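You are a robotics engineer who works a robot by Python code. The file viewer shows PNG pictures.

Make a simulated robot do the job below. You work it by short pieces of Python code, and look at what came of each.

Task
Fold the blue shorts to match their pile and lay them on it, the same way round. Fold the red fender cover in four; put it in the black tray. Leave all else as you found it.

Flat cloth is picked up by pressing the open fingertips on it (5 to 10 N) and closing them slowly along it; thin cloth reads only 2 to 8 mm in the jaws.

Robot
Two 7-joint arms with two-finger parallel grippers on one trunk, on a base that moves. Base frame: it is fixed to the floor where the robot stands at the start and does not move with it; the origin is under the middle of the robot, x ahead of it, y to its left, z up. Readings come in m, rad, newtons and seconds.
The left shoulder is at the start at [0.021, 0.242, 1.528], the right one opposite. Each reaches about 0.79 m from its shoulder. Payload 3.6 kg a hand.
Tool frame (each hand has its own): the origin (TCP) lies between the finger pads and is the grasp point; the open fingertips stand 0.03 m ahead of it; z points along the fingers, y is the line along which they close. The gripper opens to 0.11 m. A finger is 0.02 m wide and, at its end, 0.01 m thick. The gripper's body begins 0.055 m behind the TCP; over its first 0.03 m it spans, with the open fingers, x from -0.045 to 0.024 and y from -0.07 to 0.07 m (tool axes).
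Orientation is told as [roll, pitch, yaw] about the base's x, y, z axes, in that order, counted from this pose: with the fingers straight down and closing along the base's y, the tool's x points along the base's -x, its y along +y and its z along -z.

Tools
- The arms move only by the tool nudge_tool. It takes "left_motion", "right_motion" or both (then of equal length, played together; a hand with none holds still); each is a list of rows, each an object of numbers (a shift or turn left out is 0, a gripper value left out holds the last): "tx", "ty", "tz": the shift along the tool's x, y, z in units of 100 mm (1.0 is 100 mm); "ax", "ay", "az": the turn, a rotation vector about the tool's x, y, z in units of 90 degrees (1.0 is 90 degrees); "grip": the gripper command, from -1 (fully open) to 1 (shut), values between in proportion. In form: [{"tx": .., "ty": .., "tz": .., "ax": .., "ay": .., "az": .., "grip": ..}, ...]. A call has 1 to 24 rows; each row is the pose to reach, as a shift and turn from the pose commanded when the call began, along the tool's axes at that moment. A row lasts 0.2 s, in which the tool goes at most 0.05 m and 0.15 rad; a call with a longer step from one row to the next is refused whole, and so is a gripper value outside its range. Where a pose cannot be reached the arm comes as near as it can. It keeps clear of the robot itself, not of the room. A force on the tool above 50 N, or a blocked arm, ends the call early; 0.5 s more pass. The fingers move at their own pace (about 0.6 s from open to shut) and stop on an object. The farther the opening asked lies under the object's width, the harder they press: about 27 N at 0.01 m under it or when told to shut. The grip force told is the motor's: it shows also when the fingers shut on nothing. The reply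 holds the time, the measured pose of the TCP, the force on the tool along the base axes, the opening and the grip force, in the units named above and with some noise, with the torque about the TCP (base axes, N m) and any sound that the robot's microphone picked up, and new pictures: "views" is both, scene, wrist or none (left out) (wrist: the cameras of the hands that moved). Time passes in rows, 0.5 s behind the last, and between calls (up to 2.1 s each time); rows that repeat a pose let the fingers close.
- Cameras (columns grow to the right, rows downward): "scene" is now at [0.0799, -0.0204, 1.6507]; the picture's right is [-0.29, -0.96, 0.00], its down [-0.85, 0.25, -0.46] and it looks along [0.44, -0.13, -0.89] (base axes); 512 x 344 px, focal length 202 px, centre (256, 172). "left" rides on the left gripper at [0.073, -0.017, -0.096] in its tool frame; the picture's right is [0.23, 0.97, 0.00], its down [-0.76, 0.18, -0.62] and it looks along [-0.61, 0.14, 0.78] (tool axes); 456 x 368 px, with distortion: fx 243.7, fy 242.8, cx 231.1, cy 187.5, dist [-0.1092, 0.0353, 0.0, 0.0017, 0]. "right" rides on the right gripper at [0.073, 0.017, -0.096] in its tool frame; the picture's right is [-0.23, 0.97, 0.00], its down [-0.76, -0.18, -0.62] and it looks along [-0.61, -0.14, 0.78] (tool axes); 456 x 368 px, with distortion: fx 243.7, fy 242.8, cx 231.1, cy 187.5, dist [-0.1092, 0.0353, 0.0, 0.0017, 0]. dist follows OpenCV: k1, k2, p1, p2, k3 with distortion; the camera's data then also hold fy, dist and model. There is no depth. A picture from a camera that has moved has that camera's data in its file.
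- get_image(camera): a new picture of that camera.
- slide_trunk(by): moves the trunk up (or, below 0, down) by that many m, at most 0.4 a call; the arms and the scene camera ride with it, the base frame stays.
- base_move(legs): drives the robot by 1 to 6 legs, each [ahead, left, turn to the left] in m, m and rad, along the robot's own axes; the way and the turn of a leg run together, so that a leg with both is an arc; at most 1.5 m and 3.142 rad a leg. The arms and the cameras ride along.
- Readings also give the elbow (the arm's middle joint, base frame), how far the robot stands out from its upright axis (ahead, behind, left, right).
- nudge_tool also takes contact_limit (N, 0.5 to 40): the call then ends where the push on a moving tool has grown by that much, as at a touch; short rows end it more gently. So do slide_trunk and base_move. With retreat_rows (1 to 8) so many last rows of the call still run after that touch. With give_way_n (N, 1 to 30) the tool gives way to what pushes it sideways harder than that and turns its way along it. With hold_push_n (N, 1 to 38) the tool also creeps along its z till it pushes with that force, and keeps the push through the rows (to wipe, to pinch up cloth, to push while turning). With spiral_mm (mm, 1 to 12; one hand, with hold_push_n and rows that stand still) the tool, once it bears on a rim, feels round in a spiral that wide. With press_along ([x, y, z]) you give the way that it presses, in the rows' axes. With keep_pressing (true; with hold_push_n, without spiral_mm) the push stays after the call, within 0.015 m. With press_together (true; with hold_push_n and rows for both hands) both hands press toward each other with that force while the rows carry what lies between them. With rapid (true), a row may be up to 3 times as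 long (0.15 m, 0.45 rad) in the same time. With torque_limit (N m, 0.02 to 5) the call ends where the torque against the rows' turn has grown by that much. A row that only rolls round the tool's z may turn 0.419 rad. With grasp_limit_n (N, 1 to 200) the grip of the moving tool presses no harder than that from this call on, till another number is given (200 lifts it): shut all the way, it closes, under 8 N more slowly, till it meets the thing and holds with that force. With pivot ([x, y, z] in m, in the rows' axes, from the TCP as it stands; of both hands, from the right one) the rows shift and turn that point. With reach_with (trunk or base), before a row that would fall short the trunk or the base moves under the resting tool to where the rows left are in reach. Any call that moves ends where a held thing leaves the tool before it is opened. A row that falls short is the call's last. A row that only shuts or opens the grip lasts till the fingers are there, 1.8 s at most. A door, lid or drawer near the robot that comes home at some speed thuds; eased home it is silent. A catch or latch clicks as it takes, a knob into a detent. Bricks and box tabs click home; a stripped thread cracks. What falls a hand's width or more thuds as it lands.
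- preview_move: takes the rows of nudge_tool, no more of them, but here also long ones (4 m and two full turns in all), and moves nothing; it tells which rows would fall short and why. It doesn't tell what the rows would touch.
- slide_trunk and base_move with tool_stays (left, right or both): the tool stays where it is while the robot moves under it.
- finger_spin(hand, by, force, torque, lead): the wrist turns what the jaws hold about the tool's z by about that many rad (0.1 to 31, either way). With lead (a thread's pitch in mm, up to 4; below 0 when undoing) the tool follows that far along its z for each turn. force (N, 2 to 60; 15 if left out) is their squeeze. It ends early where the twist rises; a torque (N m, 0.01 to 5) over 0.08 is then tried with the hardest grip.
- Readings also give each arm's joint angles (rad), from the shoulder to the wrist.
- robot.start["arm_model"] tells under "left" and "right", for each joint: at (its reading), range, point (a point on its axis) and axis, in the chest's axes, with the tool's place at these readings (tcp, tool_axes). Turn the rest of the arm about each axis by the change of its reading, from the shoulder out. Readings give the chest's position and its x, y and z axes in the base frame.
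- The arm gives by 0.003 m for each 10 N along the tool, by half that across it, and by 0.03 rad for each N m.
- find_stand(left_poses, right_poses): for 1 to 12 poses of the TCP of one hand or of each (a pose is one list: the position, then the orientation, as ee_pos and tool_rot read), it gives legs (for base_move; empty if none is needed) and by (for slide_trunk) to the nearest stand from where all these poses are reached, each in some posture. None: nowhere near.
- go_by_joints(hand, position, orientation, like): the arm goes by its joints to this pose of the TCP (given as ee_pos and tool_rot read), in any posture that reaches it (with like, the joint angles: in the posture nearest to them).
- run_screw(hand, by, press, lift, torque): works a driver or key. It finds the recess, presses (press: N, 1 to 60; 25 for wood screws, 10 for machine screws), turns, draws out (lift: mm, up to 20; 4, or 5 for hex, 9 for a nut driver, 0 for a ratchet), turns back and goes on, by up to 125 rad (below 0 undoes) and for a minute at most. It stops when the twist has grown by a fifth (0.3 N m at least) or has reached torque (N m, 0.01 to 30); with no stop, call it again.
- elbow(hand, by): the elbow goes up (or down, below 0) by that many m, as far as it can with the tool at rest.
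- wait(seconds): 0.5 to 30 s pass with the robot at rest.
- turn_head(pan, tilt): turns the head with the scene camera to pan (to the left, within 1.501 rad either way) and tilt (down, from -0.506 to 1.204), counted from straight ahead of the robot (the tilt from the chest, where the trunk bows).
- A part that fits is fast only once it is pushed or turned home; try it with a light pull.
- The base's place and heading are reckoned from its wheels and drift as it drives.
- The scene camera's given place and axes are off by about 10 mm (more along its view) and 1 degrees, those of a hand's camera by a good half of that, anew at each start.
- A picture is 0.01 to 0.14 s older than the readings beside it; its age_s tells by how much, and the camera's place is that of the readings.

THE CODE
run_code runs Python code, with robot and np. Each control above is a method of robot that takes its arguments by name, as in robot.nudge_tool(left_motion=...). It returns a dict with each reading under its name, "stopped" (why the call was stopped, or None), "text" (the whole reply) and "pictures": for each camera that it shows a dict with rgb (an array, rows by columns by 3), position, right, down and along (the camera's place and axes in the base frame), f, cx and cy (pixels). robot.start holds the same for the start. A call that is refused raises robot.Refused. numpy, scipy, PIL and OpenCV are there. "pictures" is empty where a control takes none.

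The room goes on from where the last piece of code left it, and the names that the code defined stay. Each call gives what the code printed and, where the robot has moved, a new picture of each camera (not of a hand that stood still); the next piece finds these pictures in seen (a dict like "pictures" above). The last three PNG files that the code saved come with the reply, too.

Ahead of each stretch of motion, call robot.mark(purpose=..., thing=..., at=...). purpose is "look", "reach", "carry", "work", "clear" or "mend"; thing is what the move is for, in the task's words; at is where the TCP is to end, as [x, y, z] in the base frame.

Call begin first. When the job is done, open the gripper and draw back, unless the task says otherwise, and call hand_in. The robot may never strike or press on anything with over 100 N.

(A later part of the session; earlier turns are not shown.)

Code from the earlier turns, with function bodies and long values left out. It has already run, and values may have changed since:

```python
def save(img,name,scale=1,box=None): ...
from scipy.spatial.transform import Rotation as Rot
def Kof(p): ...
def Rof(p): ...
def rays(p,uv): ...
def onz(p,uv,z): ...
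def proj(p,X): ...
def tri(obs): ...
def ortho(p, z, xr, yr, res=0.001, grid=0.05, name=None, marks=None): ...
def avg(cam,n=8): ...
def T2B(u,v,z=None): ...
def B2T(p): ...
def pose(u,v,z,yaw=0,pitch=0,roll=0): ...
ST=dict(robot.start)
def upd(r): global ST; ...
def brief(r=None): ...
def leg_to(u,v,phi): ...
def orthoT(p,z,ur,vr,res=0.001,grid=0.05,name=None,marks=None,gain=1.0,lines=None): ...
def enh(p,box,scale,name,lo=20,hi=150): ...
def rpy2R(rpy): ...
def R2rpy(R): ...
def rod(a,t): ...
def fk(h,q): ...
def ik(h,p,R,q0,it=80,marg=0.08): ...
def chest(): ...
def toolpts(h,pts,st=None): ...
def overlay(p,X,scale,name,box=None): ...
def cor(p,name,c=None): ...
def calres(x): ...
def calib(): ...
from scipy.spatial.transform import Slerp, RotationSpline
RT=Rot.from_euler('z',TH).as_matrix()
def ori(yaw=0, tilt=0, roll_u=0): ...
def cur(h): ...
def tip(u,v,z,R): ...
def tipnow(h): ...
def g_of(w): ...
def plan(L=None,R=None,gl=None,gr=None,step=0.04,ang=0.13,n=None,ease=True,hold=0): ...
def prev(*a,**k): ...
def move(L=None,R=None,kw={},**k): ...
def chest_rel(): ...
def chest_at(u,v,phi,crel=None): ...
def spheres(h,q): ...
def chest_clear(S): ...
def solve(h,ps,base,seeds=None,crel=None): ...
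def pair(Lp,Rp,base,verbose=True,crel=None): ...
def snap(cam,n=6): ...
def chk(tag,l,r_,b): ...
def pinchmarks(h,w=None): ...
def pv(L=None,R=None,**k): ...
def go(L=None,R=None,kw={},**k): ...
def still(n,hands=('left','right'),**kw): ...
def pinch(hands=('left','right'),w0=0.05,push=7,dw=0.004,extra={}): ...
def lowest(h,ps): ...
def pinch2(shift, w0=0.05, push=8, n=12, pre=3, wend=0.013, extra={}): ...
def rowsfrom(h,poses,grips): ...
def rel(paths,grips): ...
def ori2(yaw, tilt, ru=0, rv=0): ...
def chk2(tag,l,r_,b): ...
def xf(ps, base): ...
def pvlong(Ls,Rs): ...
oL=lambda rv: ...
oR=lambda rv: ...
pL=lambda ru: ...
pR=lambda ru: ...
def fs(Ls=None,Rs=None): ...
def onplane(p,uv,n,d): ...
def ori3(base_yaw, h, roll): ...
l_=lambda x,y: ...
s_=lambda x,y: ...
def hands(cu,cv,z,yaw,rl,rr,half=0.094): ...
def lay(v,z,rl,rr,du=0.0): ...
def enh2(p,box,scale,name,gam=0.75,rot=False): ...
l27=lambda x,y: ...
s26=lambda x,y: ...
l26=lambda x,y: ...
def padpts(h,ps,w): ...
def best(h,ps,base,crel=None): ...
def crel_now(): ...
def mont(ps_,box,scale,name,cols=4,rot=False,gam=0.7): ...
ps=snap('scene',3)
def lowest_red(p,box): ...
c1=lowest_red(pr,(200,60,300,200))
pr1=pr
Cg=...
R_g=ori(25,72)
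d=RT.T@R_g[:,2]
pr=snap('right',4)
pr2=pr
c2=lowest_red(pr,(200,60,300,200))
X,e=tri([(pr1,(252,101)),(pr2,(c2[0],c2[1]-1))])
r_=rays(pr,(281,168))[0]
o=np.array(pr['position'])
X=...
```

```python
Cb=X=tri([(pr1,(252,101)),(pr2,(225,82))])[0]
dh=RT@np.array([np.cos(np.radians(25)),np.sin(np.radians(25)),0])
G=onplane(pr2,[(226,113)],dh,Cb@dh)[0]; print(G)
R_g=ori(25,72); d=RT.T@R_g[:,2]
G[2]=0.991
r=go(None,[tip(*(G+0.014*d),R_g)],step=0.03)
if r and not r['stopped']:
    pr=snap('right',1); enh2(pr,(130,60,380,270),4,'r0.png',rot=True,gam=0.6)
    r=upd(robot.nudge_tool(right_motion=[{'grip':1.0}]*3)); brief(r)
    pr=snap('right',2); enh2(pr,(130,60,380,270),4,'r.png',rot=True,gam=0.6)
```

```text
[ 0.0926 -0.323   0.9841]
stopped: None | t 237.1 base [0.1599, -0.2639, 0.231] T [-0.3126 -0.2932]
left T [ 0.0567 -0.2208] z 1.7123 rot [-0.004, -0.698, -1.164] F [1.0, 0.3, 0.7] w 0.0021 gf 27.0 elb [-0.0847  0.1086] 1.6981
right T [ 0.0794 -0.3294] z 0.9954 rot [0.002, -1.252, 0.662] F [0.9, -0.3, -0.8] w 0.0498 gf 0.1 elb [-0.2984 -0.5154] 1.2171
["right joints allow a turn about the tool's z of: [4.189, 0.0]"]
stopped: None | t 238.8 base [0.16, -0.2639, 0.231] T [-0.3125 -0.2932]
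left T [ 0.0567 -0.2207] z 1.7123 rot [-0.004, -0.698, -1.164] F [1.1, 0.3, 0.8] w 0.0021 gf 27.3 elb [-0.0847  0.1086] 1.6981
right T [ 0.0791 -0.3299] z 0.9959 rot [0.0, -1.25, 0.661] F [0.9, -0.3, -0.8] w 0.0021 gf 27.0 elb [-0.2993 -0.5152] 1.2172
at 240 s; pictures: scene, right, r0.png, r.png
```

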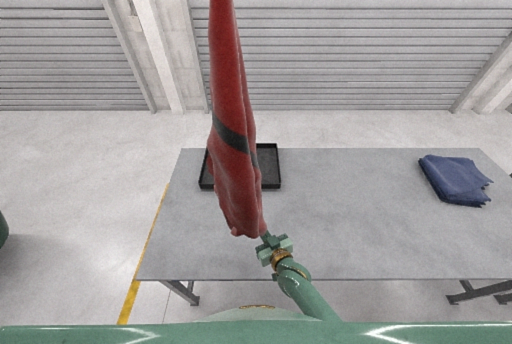

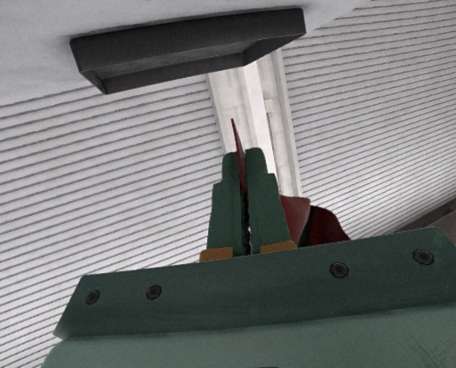

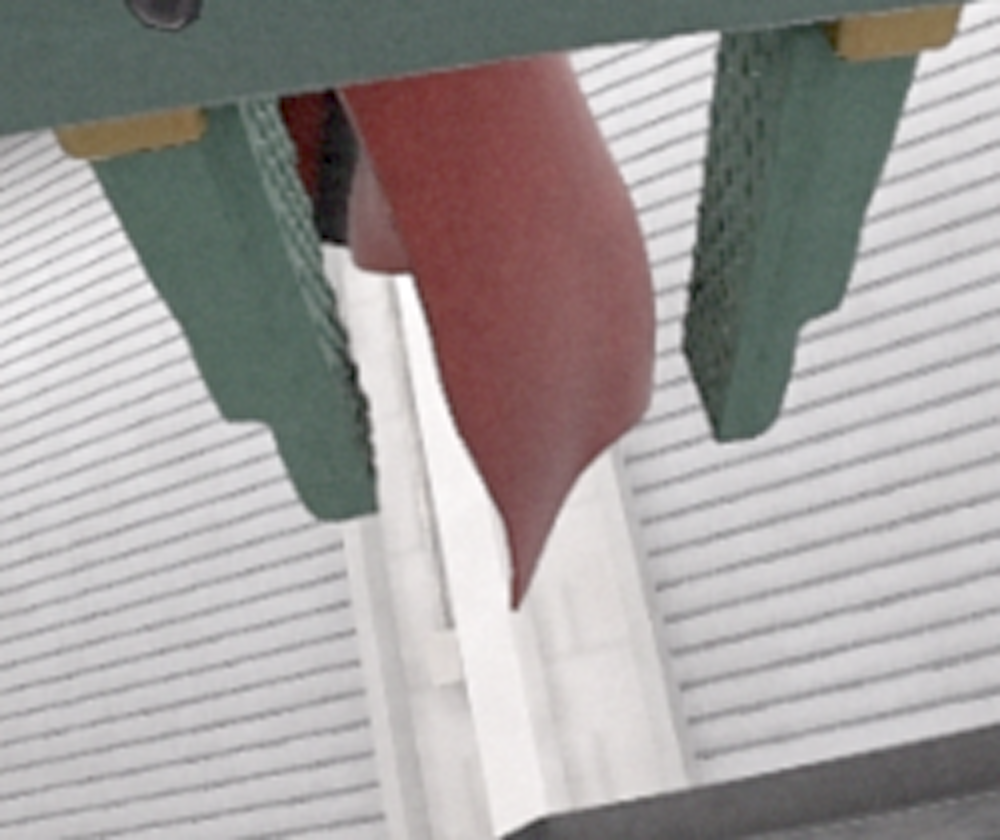

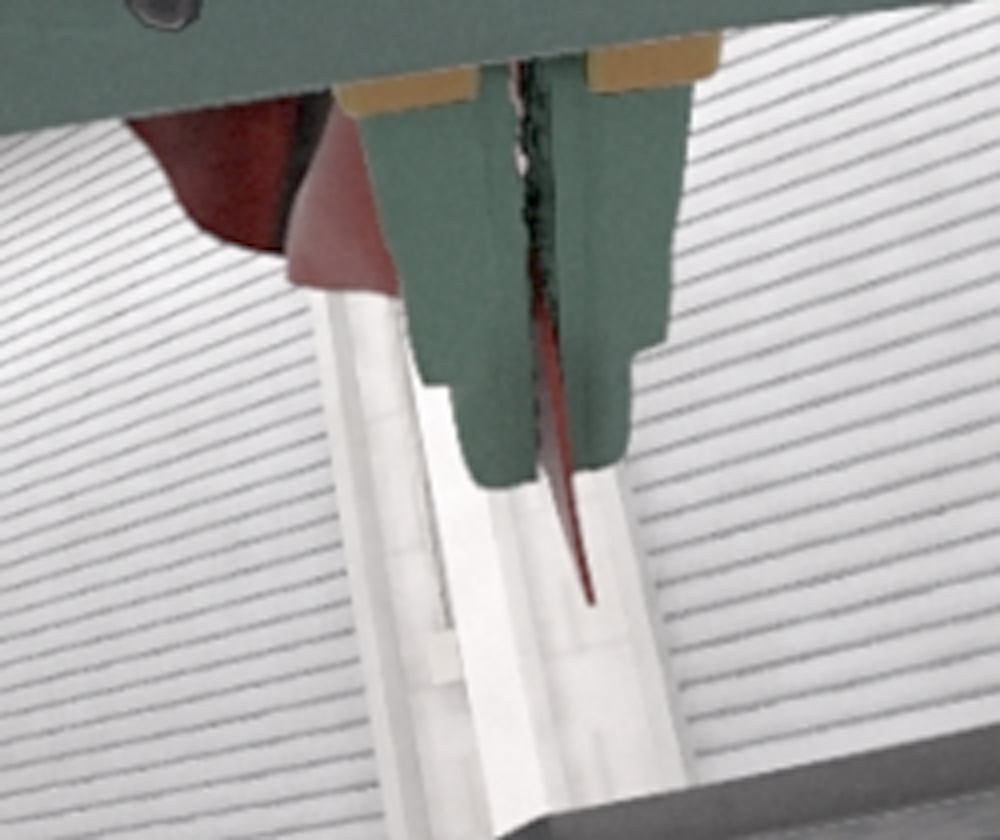

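```python
A=tipnow('left');C=tipnow('right');print(A,C,np.linalg.norm(A-C))
m0=(A+C)/2; m1=np.array([0.16,-0.29,1.27]); d0=(A-C)/np.linalg.norm(A-C); d1=np.array([0,1.,0])
RL0=cur('left')[1];RR0=cur('right')[1]; RL1=ori(-90,0); RR1=ori2(90,0,0,35)
def sl(Ra,Rb,f): return Slerp([0,1],Rot.from_matrix([Ra,Rb]))(f).as_matrix()
def vs(a,b,f):
    w=np.arccos(a@b); return (np.sin((1-f)*w)*a+np.sin(f*w)*b)/np.sin(w)
L=[];Rr=[]
for f in (0.2,0.4,0.6,0.8,1.0):
    m=m0+(m1-m0)*f; d=vs(d0,d1,f); s=0.695-0.005*f
    L.append(tip(*(m+d*s/2),sl(RL0,RL1,f))); Rr.append(tip(*(m-d*s/2),sl(RR0,RR1,f)))
print(len(plan(L,Rr)['left_motion']),pv(L,Rr))
robot.mark(purpose='work',thing='red fender cover',at=[float(x) for x in Rr[-1][0]])
r=go(L,Rr)
ps=snap('scene',1); enh2(ps,(80,60,420,320),3,'s.png')
```

```text
[ 0.06   -0.2397  1.6893] [ 0.1049 -0.3179  0.9864] 0.7086439846319018
15 left hand would fall short: row 3, 4, 5, 6, 7 (row 3: joint 5 at its end (1 is at the shoulder); short by 0.034 m and 0.052 rad; another posture of the arm reaches the last pose; with reach_with the robot looks for a place from which the rows are in reach)
NOT MOVED: left hand would fall short: row 3, 4, 5, 6, 7, 8 (row 3: joint 5 at its end (1 is at the shoulder); short by 0.034 m and 0.052 rad; another posture of the arm reaches the last pose; with reach_with the robot looks for a place from which the rows are in reach)
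at 241 s; pictures: scene, s.png
```

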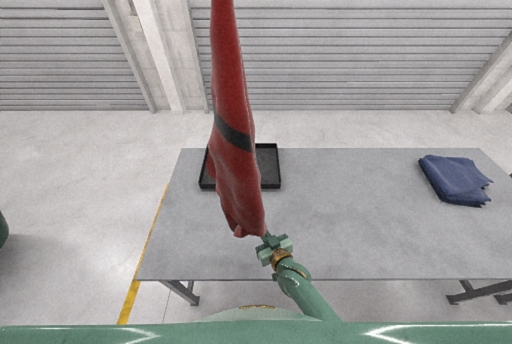

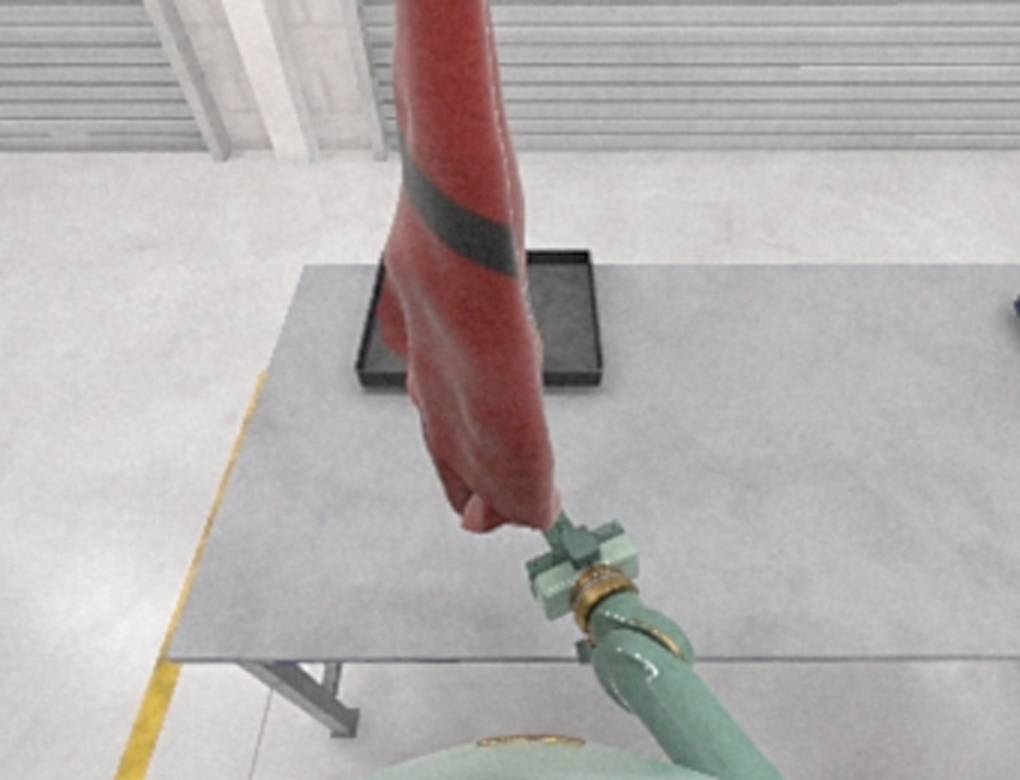

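```python
def mk(gs,m1,RL1):
    L=[];Rr=[]
    for f,g in zip((0.2,0.4,0.6,0.8,1.0),gs):
        m=m0+(m1-m0)*min(1,f*1.2); d=vs(d0,d1,f); s=0.695-0.005*f
        L.append(tip(*(m+d*s/2),g)); Rr.append(tip(*(m-d*s/2),sl(RR0,RR1,f)))
    return L,Rr
for gs in ([ori(-74,42),ori(-70,40),ori(-72,30),ori(-80,15),ori(-90,0)],[ori(-70,45),ori(-62,42),ori(-62,32),ori(-72,18),ori(-85,3)]):
    L,Rr=mk(gs,np.array([0.17,-0.29,1.25]),RL1)
    t=pv(L,Rr); print(len(plan(L,Rr)['left_motion']),t)
    if 'every row' in t: break
if 'every row' in t:
    r=go(L,Rr)
    ps=snap('scene',1); enh2(ps,(80,60,420,320),3,'s.png')
```

```text
16 every row is in reach
stopped: None | t 244.2 base [0.1599, -0.2639, 0.231] T [-0.3126 -0.2932]
left T [0.1717 0.0545] z 1.2810 rot [0.002, 0.005, -1.345] F [-0.3, -0.6, -0.7] w 0.0021 gf 27.0 elb [-0.087   0.1798] 1.514
right T [ 0.1532 -0.6349] z 1.2746 rot [-0.613, 0.0, 1.805] F [0.6, 1.0, -1.9] w 0.0021 gf 26.7 elb [-0.1806 -0.8188] 1.437
["left joints allow a turn about the tool's z of: [2.618, -3.665]", "right joints allow a turn about the tool's z of: [4.189, -2.793]"]
at 245 s; pictures: scene, right, left, s.png
```

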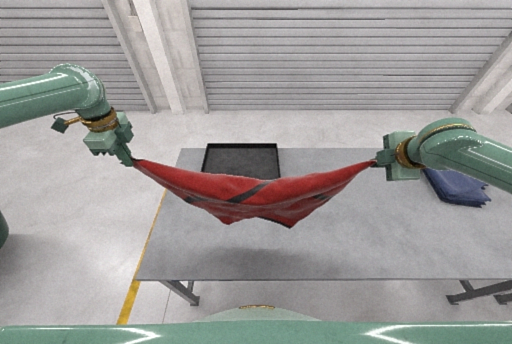

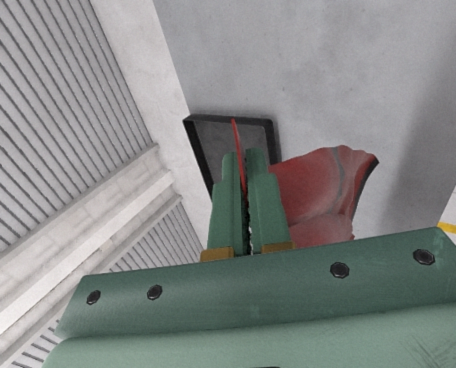

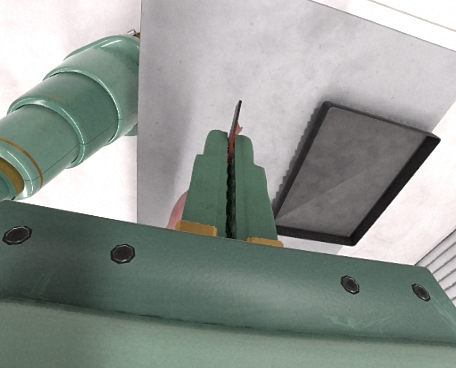

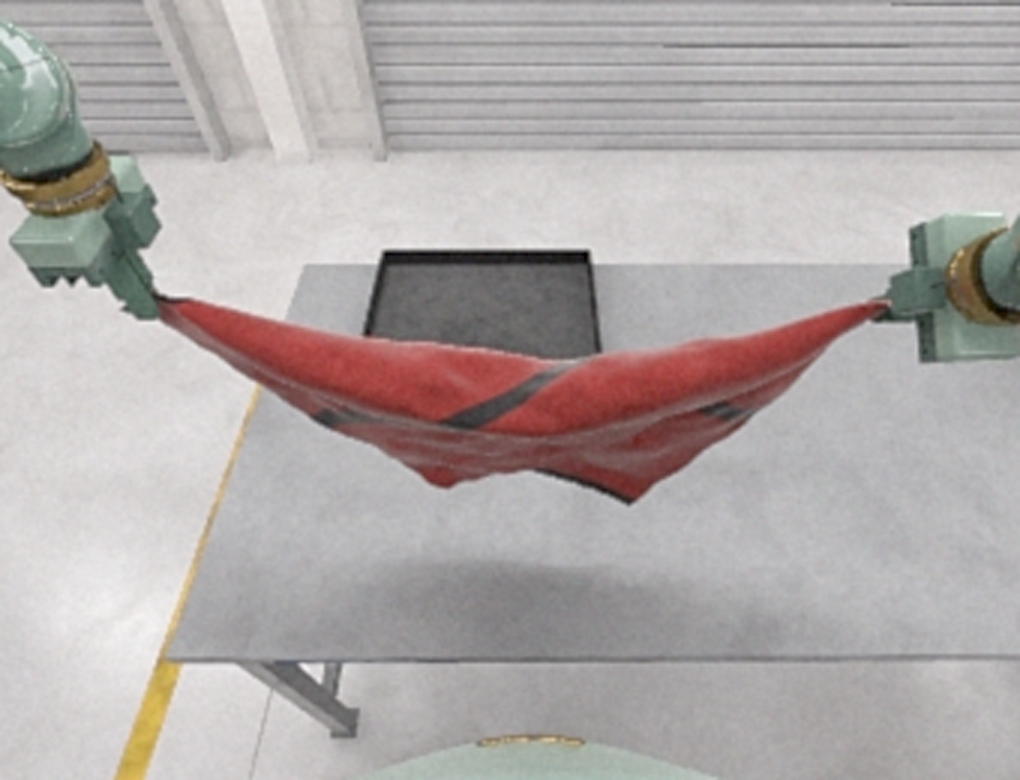

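```python
ps=snap('scene',4); pr=snap('right',4)
enh2(ps,(170,160,350,240),6,'s.png'); enh2(pr,(260,130,400,250),6,'r.png',rot=True,gam=0.6)
```

```text
at 245 s; pictures: s.png, r.png
```

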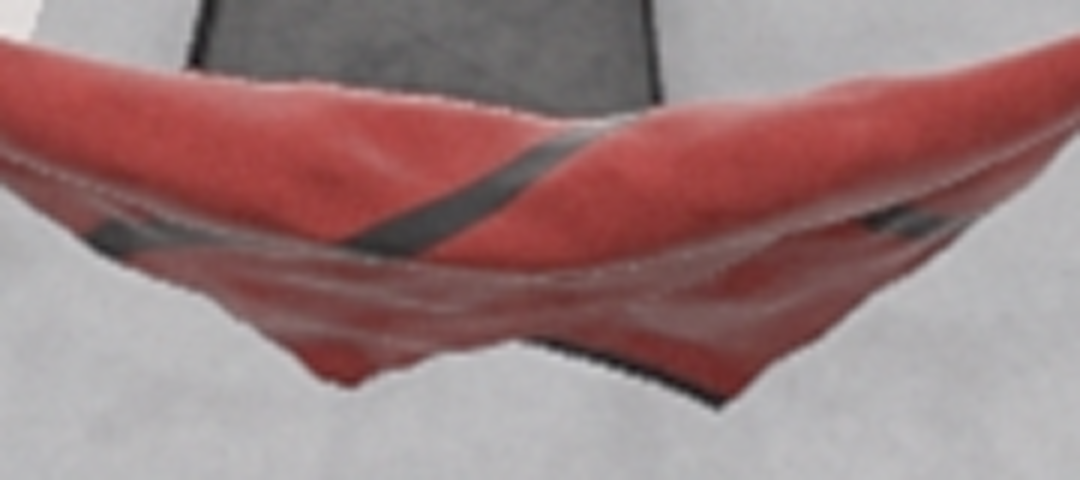

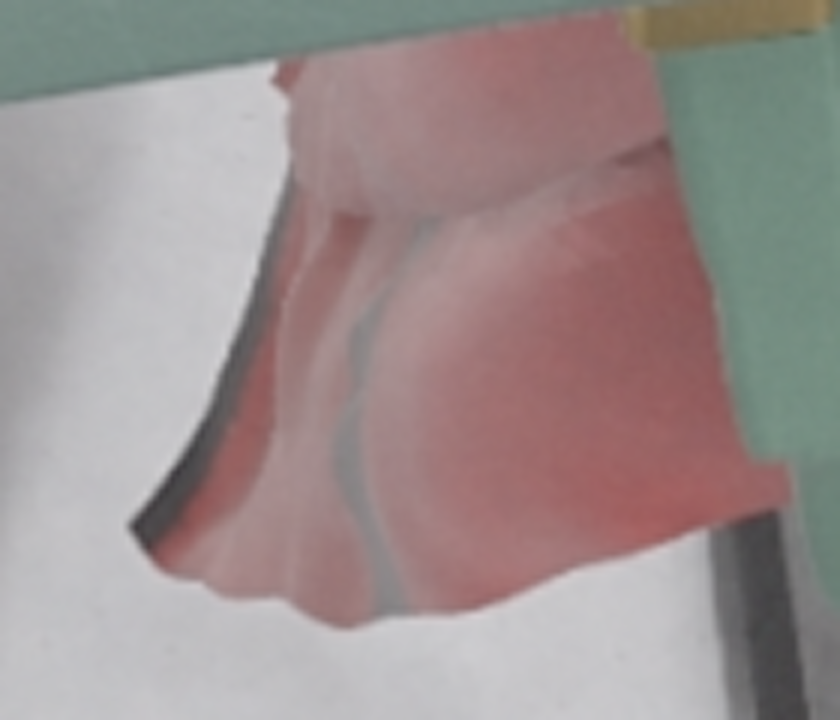

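```python
def T3(X): return np.r_[B2T(X),X[2]]
X,e=tri([(ps,(170+722/6-0.5,160+410/6-0.5)),(pr,(400-128/6-0.5,250-525/6-0.5))]); D=T3(X); print('D',D,e)
X,e=tri([(ps,(170+350/6-0.5,160+388/6-0.5)),(pr,(400-273/6-0.5,250-85/6-0.5))]); Bc=T3(X); print('B',Bc,e)
A=tipnow('left');C=tipnow('right')
print(np.linalg.norm(D-A),np.linalg.norm(D-C),np.linalg.norm(Bc-A),np.linalg.norm(Bc-C))
```

```text
D [ 0.1287 -0.4326  0.9315] [array([0.1, 0.1]), array([-0.3,  0.1])]
B [ 0.1554 -0.1867  0.9108] [array([0.1, 0.4]), array([-0.7,  0.2])]
0.5842212036479588 0.3796134465355239 0.4174552298113008 0.5622664270867118
at 245 s; pictures: none, as the robot has not moved
```

```python
def two(u,z,rvR,dv=0.0,zr=None): return tip(u,0.055+dv,z,ori(-90,0)),tip(u,-0.638+dv,z if zr is None else zr,ori2(90,0,0,rvR))
W=[two(0.27,1.20,35),two(0.325,1.135,35),two(0.30,1.10,32),two(0.22,1.07,28),two(0.13,0.99,20),two(0.05,0.91,12)]
L=[w[0] for w in W];Rr=[w[1] for w in W]
print(len(plan(L,Rr,step=0.03)['left_motion']),pv(L,Rr,step=0.03))
```

```text
20 left hand would fall short: row 6, 7, 8, 9 (row 6: the arm is stretched; short by 0.034 m and 0.0 rad; another posture of the arm reaches the last pose; with reach_with the robot looks for a place from which the rows are in reach)
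at 245 s; pictures: scene
```

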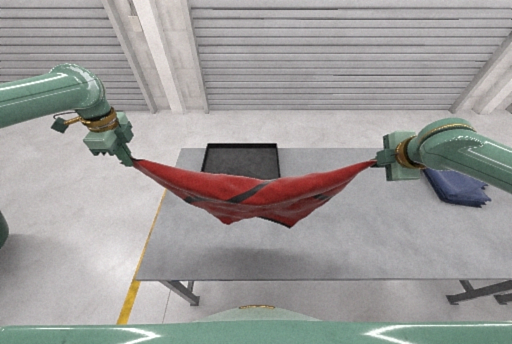

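```python
def two(ul,ur,z,rvL,rvR):
    half=np.sqrt(0.693**2-(ul-ur)**2)/2
    return tip(ul,-0.291+half,z,ori2(-90,0,0,rvL)),tip(ur,-0.291-half,z,ori2(90,0,0,rvR))
W=[two(0.25,0.27,1.20,10,35),two(0.295,0.335,1.135,17,35),two(0.275,0.31,1.10,16,32),two(0.20,0.225,1.07,10,28),two(0.12,0.13,0.99,4,20),two(0.05,0.045,0.91,0,12)]
L=[w[0] for w in W];Rr=[w[1] for w in W]
robot.mark(purpose='work',thing='red fender cover',at=[float(x) for x in Rr[-1][0]])
r=go(L,Rr,step=0.028)
ps=snap('scene',3); enh2(ps,(110,130,400,320),4,'s.png')
```

```text
stopped: None | t 250.3 base [0.16, -0.2639, 0.231] T [-0.3125 -0.2932]
left T [0.05   0.0551] z 0.9402 rot [0.003, -0.005, -1.342] F [0.1, 0.2, -0.4] w 0.0021 gf 27.1 elb [-0.1183  0.1359] 1.3533
right T [ 0.0381 -0.637 ] z 0.9386 rot [-0.211, 0.002, 1.794] F [0.4, 0.7, -0.7] w 0.0021 gf 27.1 elb [-0.1972 -0.7429] 1.31
["left joints allow a turn about the tool's z of: [2.269, -3.665]", "right joints allow a turn about the tool's z of: [4.538, -3.316]"]
at 251 s; pictures: scene, right, left, s.png
```

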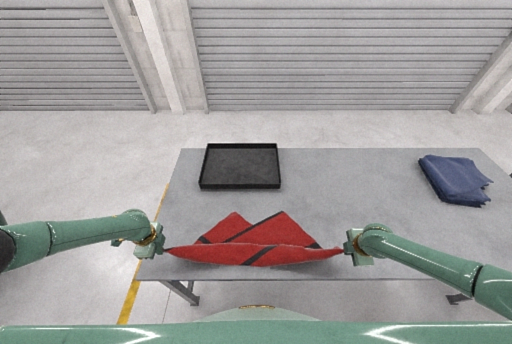

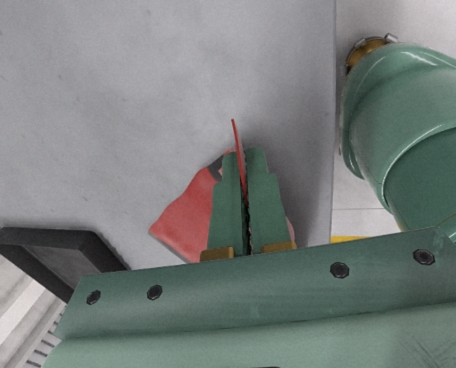

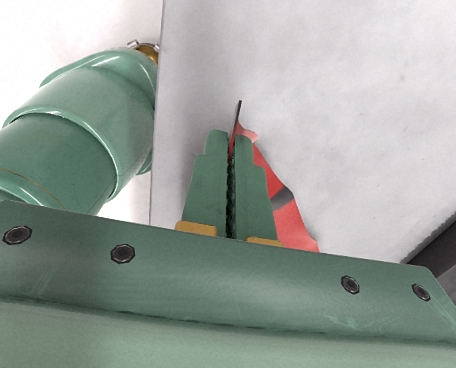

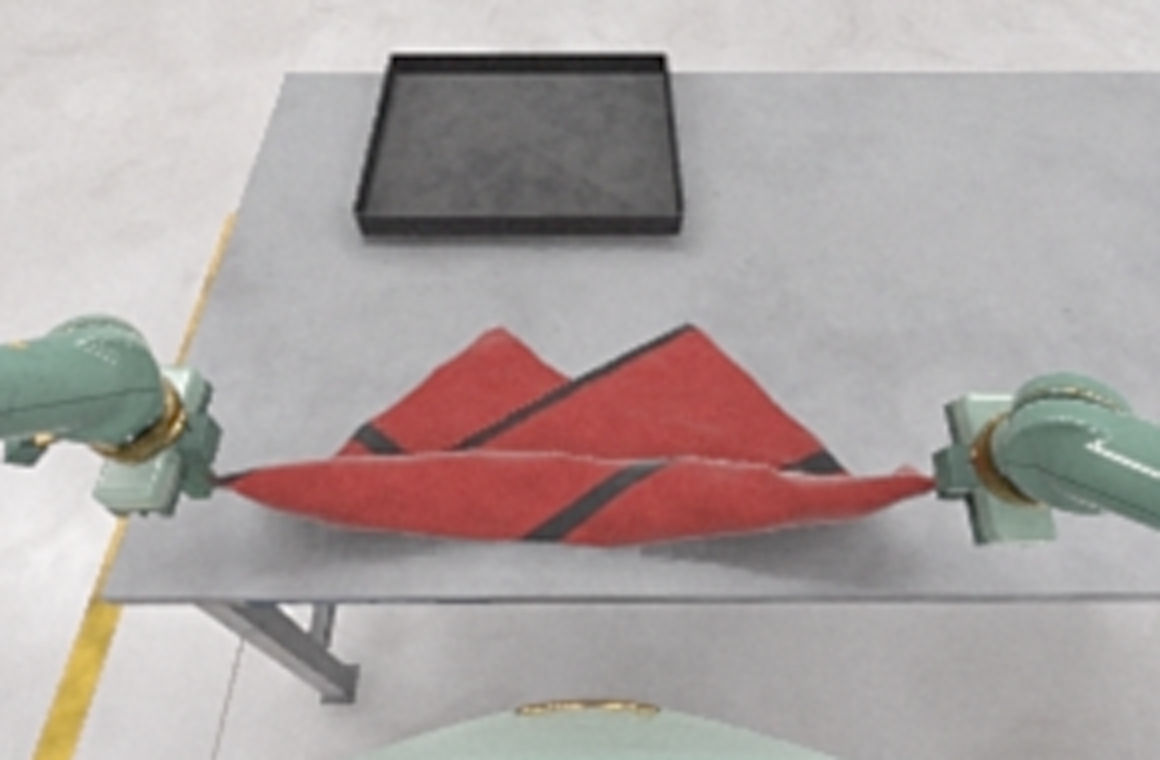

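```python
Dp=onz(ps,[(110+692/4-0.5,130+322/4-0.5),(110+570/4-0.5,130+379/4-0.5),(110+800/4-0.5,130+437/4-0.5)],0.80); print(Dp, B2T(np.array(Dp)) if np.array(Dp).shape[-1]==3 else '')
robot.mark(purpose='reach',thing='red fender cover',at=[float(x) for x in T2B(0.24,-0.42,0.83)])
r=upd(robot.slide_trunk(by=-0.25,tool_stays='both')); brief(r); print(ST['trunk travel left (down, up)'],ST['chest position'])
ps=snap('scene',5)
orthoT(ps,0.80,(-0.05,0.5),(-0.8,0.2),res=0.001,name='s.png')
```

```text
[[ 0.7728 -0.2641  0.8   ]
 [ 0.667  -0.1353  0.8   ]
 [ 0.6547 -0.4003  0.8   ]] [[ 0.2844 -0.4319]
 [ 0.2105 -0.2825]
 [ 0.1386 -0.5379]]
stopped: None | t 255.1 base [0.16, -0.2639, 0.231] T [-0.3125 -0.2932]
left T [0.0507 0.0547] z 0.9405 rot [0.003, -0.005, -1.342] F [0.3, 0.5, -0.5] w 0.0021 gf 27.4 elb [-0.1541  0.2334] 1.235
right T [ 0.0391 -0.6368] z 0.9395 rot [-0.213, 0.002, 1.794] F [0.2, 0.3, -0.9] w 0.0021 gf 27.3 elb [-0.1993 -0.8359] 1.1961
[-0.392, 0.371] [0.1892, -0.2622, 1.2782]
at 255 s; pictures: scene, s.png
```

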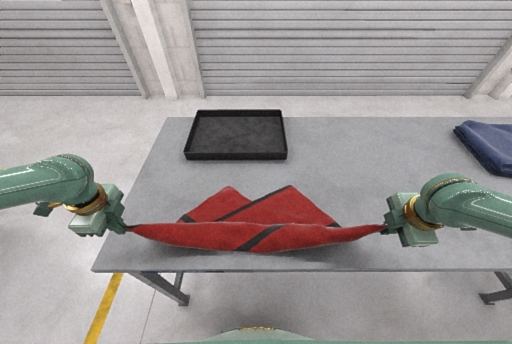

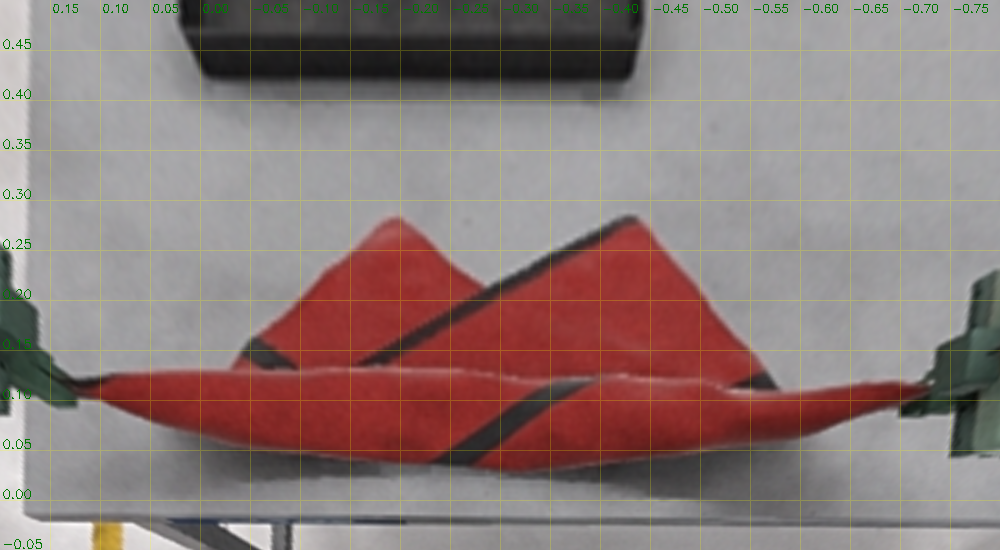

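```python
r=upd(robot.slide_trunk(by=-0.08)); brief(r)
Dt=np.array([0.286,-0.432]); eL=np.array([-0.444,0.896]); eS=np.array([-0.896,-0.444])
Pc=Dt+0.026*eL+0.018*eS; print(Pc)
Rd=ori(116,0)
r=upd(robot.nudge_tool(right_motion=[{'grip':g_of(0.042)}]*2)); brief(r)
t=tipnow('right')
Rr=[tip(t[0]+0.005,t[1]-0.005,t[2]+0.05,ori2(92,0,0,10)),tip(0.17,-0.53,0.92,ori2(105,0,0,4)),tip(Pc[0],Pc[1],0.85,Rd)]
print(pv(None,Rr+[tip(Pc[0],Pc[1],0.795,Rd)]))
r=go(None,Rr)
pr=snap('right',4); enh2(pr,(100,40,400,270),4,'r.png',rot=True)
```

```text
stopped: None | t 256.7 base [0.16, -0.2639, 0.231] T [-0.3125 -0.2932]
left T [0.05   0.0553] z 0.8615 rot [-0.003, -0.005, -1.342] F [-0.3, 0.3, 0.1] w 0.0021 gf 27.6 elb [-0.1604  0.2382] 1.131
right T [ 0.0388 -0.6371] z 0.8602 rot [-0.206, 0.002, 1.796] F [0.3, 0.1, -0.3] w 0.0021 gf 27.1 elb [-0.1928 -0.8394] 1.121
[ 0.2583 -0.4167]
stopped: None | t 257.5 base [0.16, -0.2639, 0.231] T [-0.3125 -0.2932]
left T [0.0499 0.0544] z 0.8606 rot [-0.002, -0.005, -1.342] F [-0.3, 0.1, -0.2] w 0.0021 gf 26.8 elb [-0.1594  0.2378] 1.1309
right T [ 0.0391 -0.6371] z 0.8597 rot [-0.208, 0.002, 1.796] F [0.1, 0.2, -0.4] w 0.042 gf 0.1 elb [-0.1928 -0.8394] 1.121
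every row is in reach
stopped: None | t 260.7 base [0.1599, -0.2639, 0.231] T [-0.3126 -0.2932]
left T [0.0501 0.0545] z 0.8603 rot [-0.002, -0.005, -1.342] F [-0.3, 0.2, 0.0] w 0.0021 gf 26.7 elb [-0.1595  0.2378] 1.1298
right T [ 0.2584 -0.4164] z 0.8807 rot [-0.002, 0.0, 2.257] F [0.5, -0.2, -0.2] w 0.042 gf 0.0 elb [ 0.0277 -0.592 ] 1.05
["right joints allow a turn about the tool's z of: [3.491, -2.443]"]
at 261 s; pictures: scene, right, left, r.png
```

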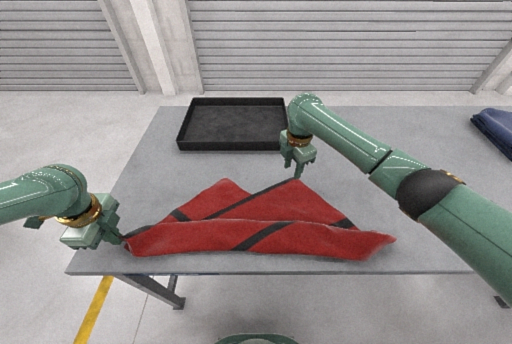

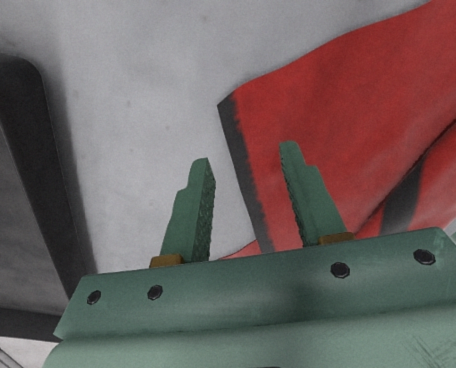

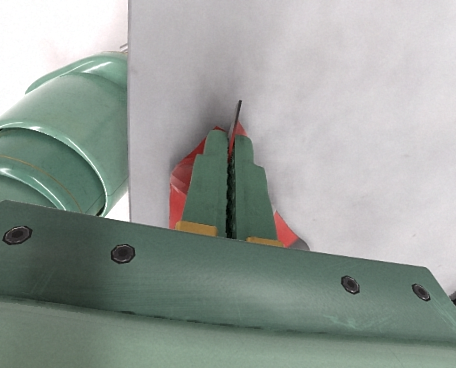

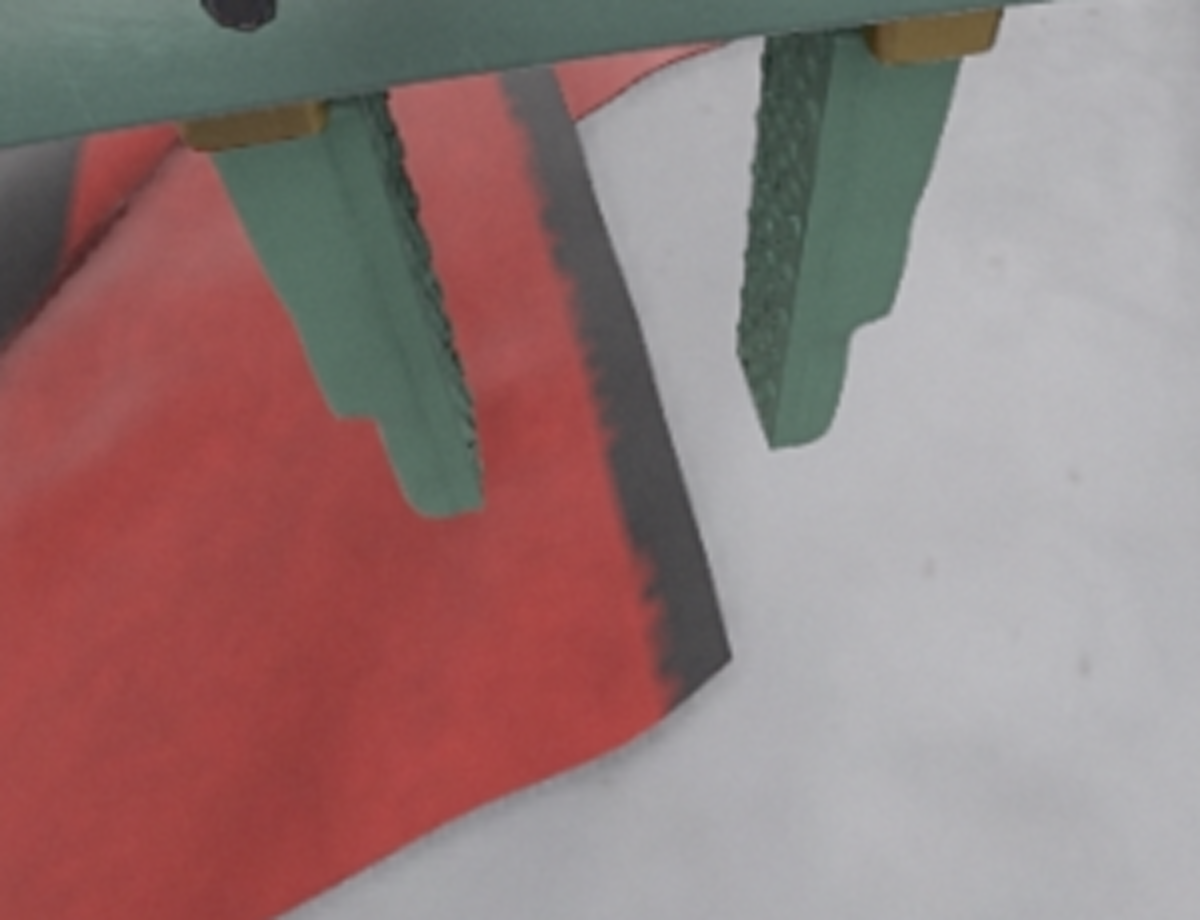

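```python
def px(x,y): return (400-x/4-0.5,270-y/4-0.5)
P=onz(pr,[px(733,658),px(655,380),px(580,125),px(630,742),px(440,825),px(275,918)],0.801); print(np.round(B2T(P),4))
orthoT(pr,0.801,(0.17,0.35),(-0.53,-0.31),res=0.00025,grid=0.02,name='r.png',gain=1.3)
```

```text
[[ 0.283  -0.43  ]
 [ 0.254  -0.3725]
 [ 0.2128 -0.2931]
 [ 0.2685 -0.449 ]
 [ 0.2411 -0.47  ]
 [ 0.2203 -0.4902]]
at 261 s; pictures: r.png
```

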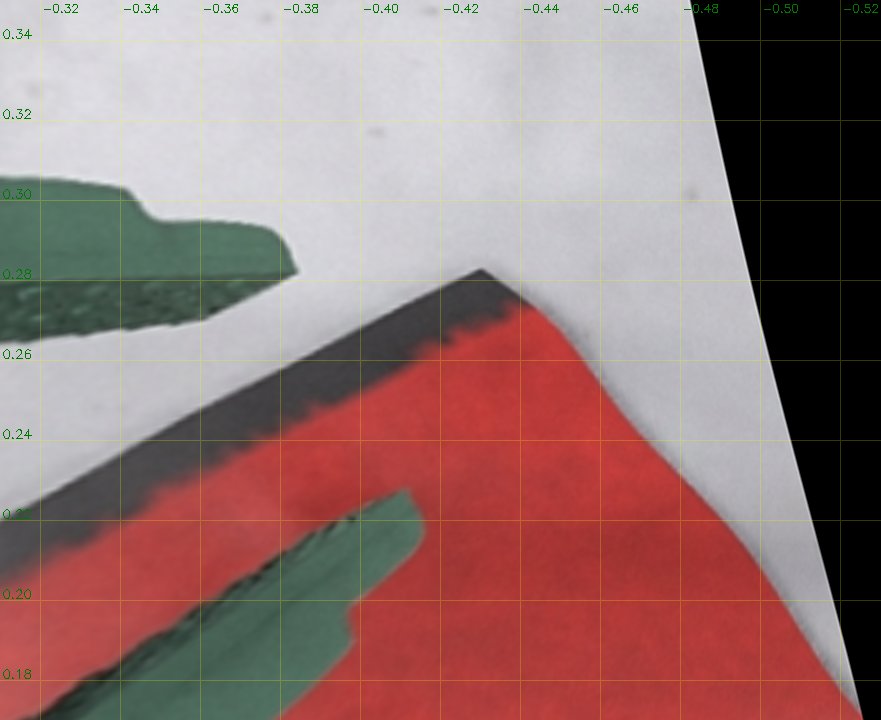

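```python
Dt=np.array([0.283,-0.430]); eL=np.array([-0.456,0.89]); eS=np.array([-0.89,-0.456])
Pc=Dt+0.021*eL+0.027*eS; print(Pc); Rd=ori(117,0)
r=go(None,[tip(Pc[0],Pc[1],0.812,Rd)],step=0.03)
r=move(None,[tip(Pc[0],Pc[1],0.795,Rd)],n=4,ease=False,kw=dict(contact_limit=3))
print(tipnow('right'))
pr=snap('right',2); enh2(pr,(150,80,350,270),5,'r0.png',rot=True)
```

```text
[ 0.2494 -0.4236]
stopped: None | t 261.7 base [0.16, -0.2639, 0.231] T [-0.3125 -0.2932]
left T [0.0501 0.0544] z 0.8603 rot [-0.002, -0.005, -1.342] F [-0.1, 0.1, 0.0] w 0.0021 gf 27.0 elb [-0.1595  0.2378] 1.1298
right T [ 0.2496 -0.4244] z 0.8414 rot [-0.003, 0.0, 2.264] F [0.2, -0.1, 0.3] w 0.042 gf 0.1 elb [ 0.0152 -0.5974] 1.031
["right joints allow a turn about the tool's z of: [3.665, -2.269]"]
stopped: stopped in row 4 (right hand): the force on the tool changed by as much as was asked; the commanded pose now lies on the row's line, as far along as the tool got | t 263.0 base [0.16, -0.2639, 0.231] T [-0.3125 -0.2932]
left T [0.0502 0.0546] z 0.8613 rot [-0.002, -0.005, -1.342] F [-0.1, -0.1, 0.0] w 0.0021 gf 26.6 elb [-0.1595  0.2378] 1.1298
right T [ 0.2488 -0.4233] z 0.8319 rot [-0.005, 0.0, 2.269] F [-0.5, -0.4, 1.7] w 0.042 gf 0.1 elb [ 0.0138 -0.5948] 1.0269
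["right joints allow a turn about the tool's z of: [3.665, -2.269]", "stopped in row 4 (right hand): the force on the tool changed by as much as was asked; the commanded pose now lies on the row's line, as far along as the tool got"]
[ 0.2489 -0.4232  0.8019]
at 263 s; pictures: scene, right, r0.png
```

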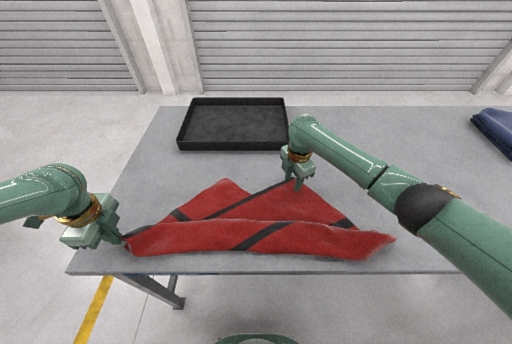

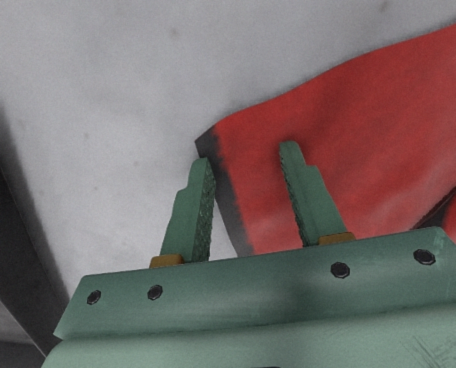

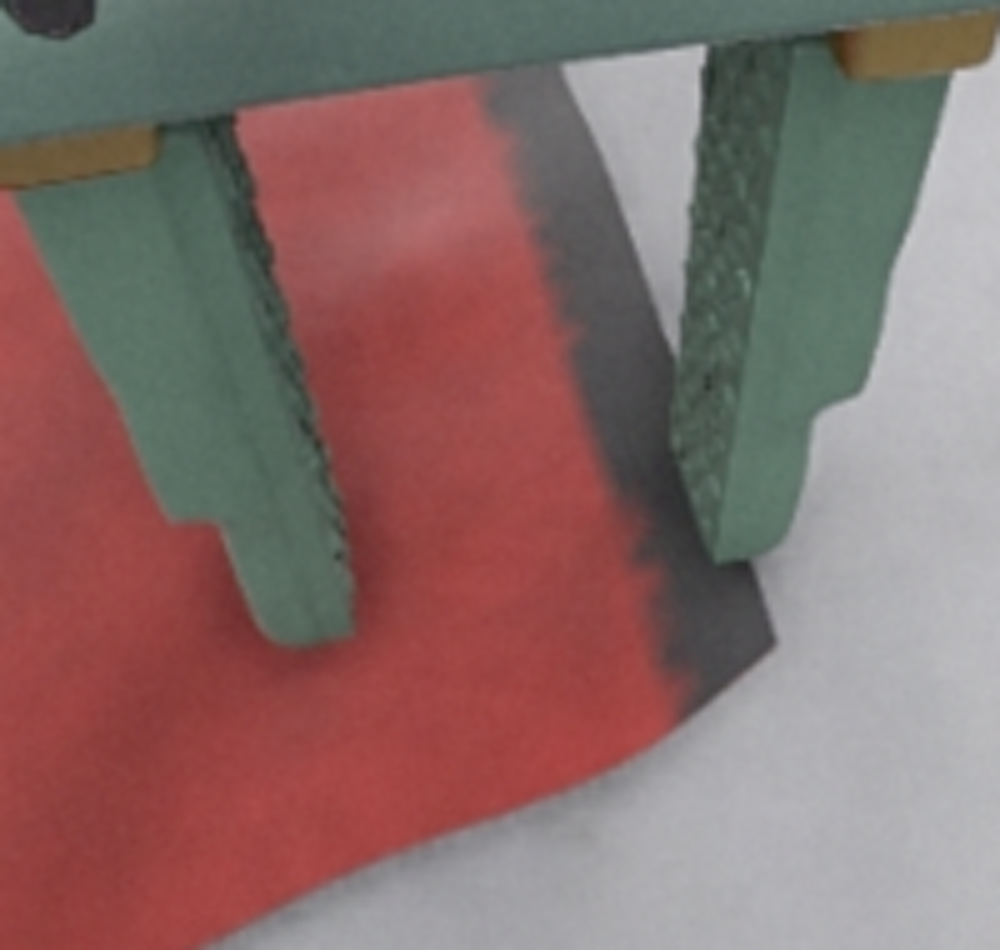

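```python
r=pinch2({'right':[0,0,0]},w0=0.042,push=8,n=8,pre=3)
pr=snap('right',3); enh2(pr,(150,80,350,270),5,'r0.png',rot=True); print(tipnow('right'))
```

```text
stopped: None | t 271.6 base [0.16, -0.2639, 0.231] T [-0.3125 -0.2932]
left T [0.0501 0.0547] z 0.8611 rot [-0.002, -0.005, -1.342] F [0.0, -0.1, -0.1] w 0.0021 gf 26.9 elb [-0.1595  0.2378] 1.1298
right T [ 0.2492 -0.4231] z 0.8319 rot [-0.002, -0.002, 2.272] F [0.7, 0.4, 7.6] w 0.0039 gf 10.3 elb [ 0.0143 -0.5928] 1.0281
[ 0.2493 -0.423   0.8019]
at 272 s; pictures: scene, right, r0.png
```

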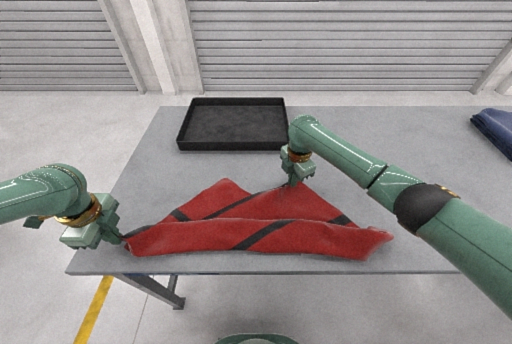

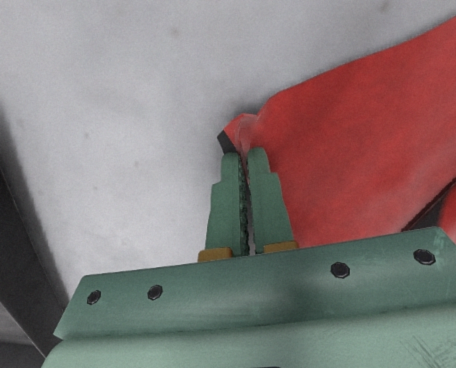

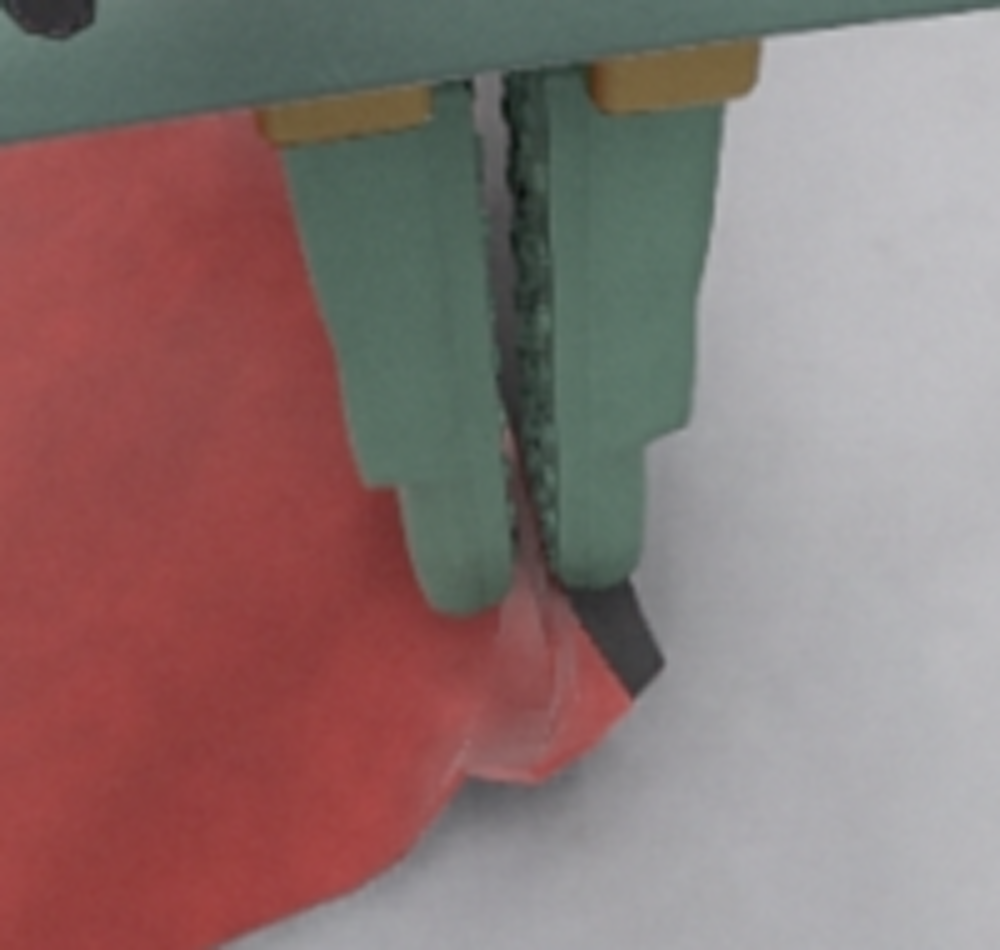

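```python
robot.mark(purpose='work',thing='red fender cover',at=[float(x) for x in T2B(0.15,-0.57,1.30)])
L=[tip(0.055,0.05,0.84,ori(-90,0)),tip(0.09,0.025,0.89,ori(-90,-12)),tip(0.14,-0.015,0.975,ori(-90,-30))]
Rr=[tip(0.248,-0.424,0.825,ori(116,0)),tip(0.21,-0.48,0.885,ori(105,0)),tip(0.14,-0.565,0.96,ori(90,0))]
print(pv(L,Rr))
r=go(L,Rr,gr=0.0,step=0.03)
print(np.round(ST['left_joint angles'],2))
if r and not r['stopped'] and ST['right_gripper_width']>0.002:
    r=upd(robot.slide_trunk(by=0.33)); brief(r)
ps=snap('scene',1); enh2(ps,(110,110,400,320),4,'s.png')
```

```text
every row is in reach
stopped: None | t 274.6 base [0.16, -0.2639, 0.231] T [-0.3125 -0.2932]
left T [ 0.1397 -0.0304] z 0.9998 rot [0.0, 0.524, -1.344] F [-1.0, 1.0, -1.2] w 0.0021 gf 27.0 elb [0.0084 0.1301] 1.2037
right T [ 0.1396 -0.5644] z 0.9872 rot [0.0, 0.0, 1.794] F [0.0, 0.3, -0.5] w 0.0039 gf 10.2 elb [-0.0516 -0.7747] 1.1191
["left joints allow a turn about the tool's z of: [3.84, -2.967]", "right joints allow a turn about the tool's z of: [2.967, -3.491]"]
[ 1.76  0.73 -1.73  1.93  2.34 -2.49  0.58]
stopped: None | t 279.5 base [0.16, -0.2639, 0.231] T [-0.3125 -0.2932]
left T [ 0.14   -0.0308] z 1.3285 rot [0.0, 0.522, -1.346] F [-0.9, 0.6, -2.0] w 0.0021 gf 27.0 elb [-0.0234  0.0944] 1.59
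right T [ 0.1405 -0.5645] z 1.3154 rot [0.002, -0.002, 1.794] F [0.0, 0.1, -0.7] w 0.0039 gf 9.9 elb [-0.0728 -0.7606] 1.4901
at 280 s; pictures: scene, right, left, s.png
```

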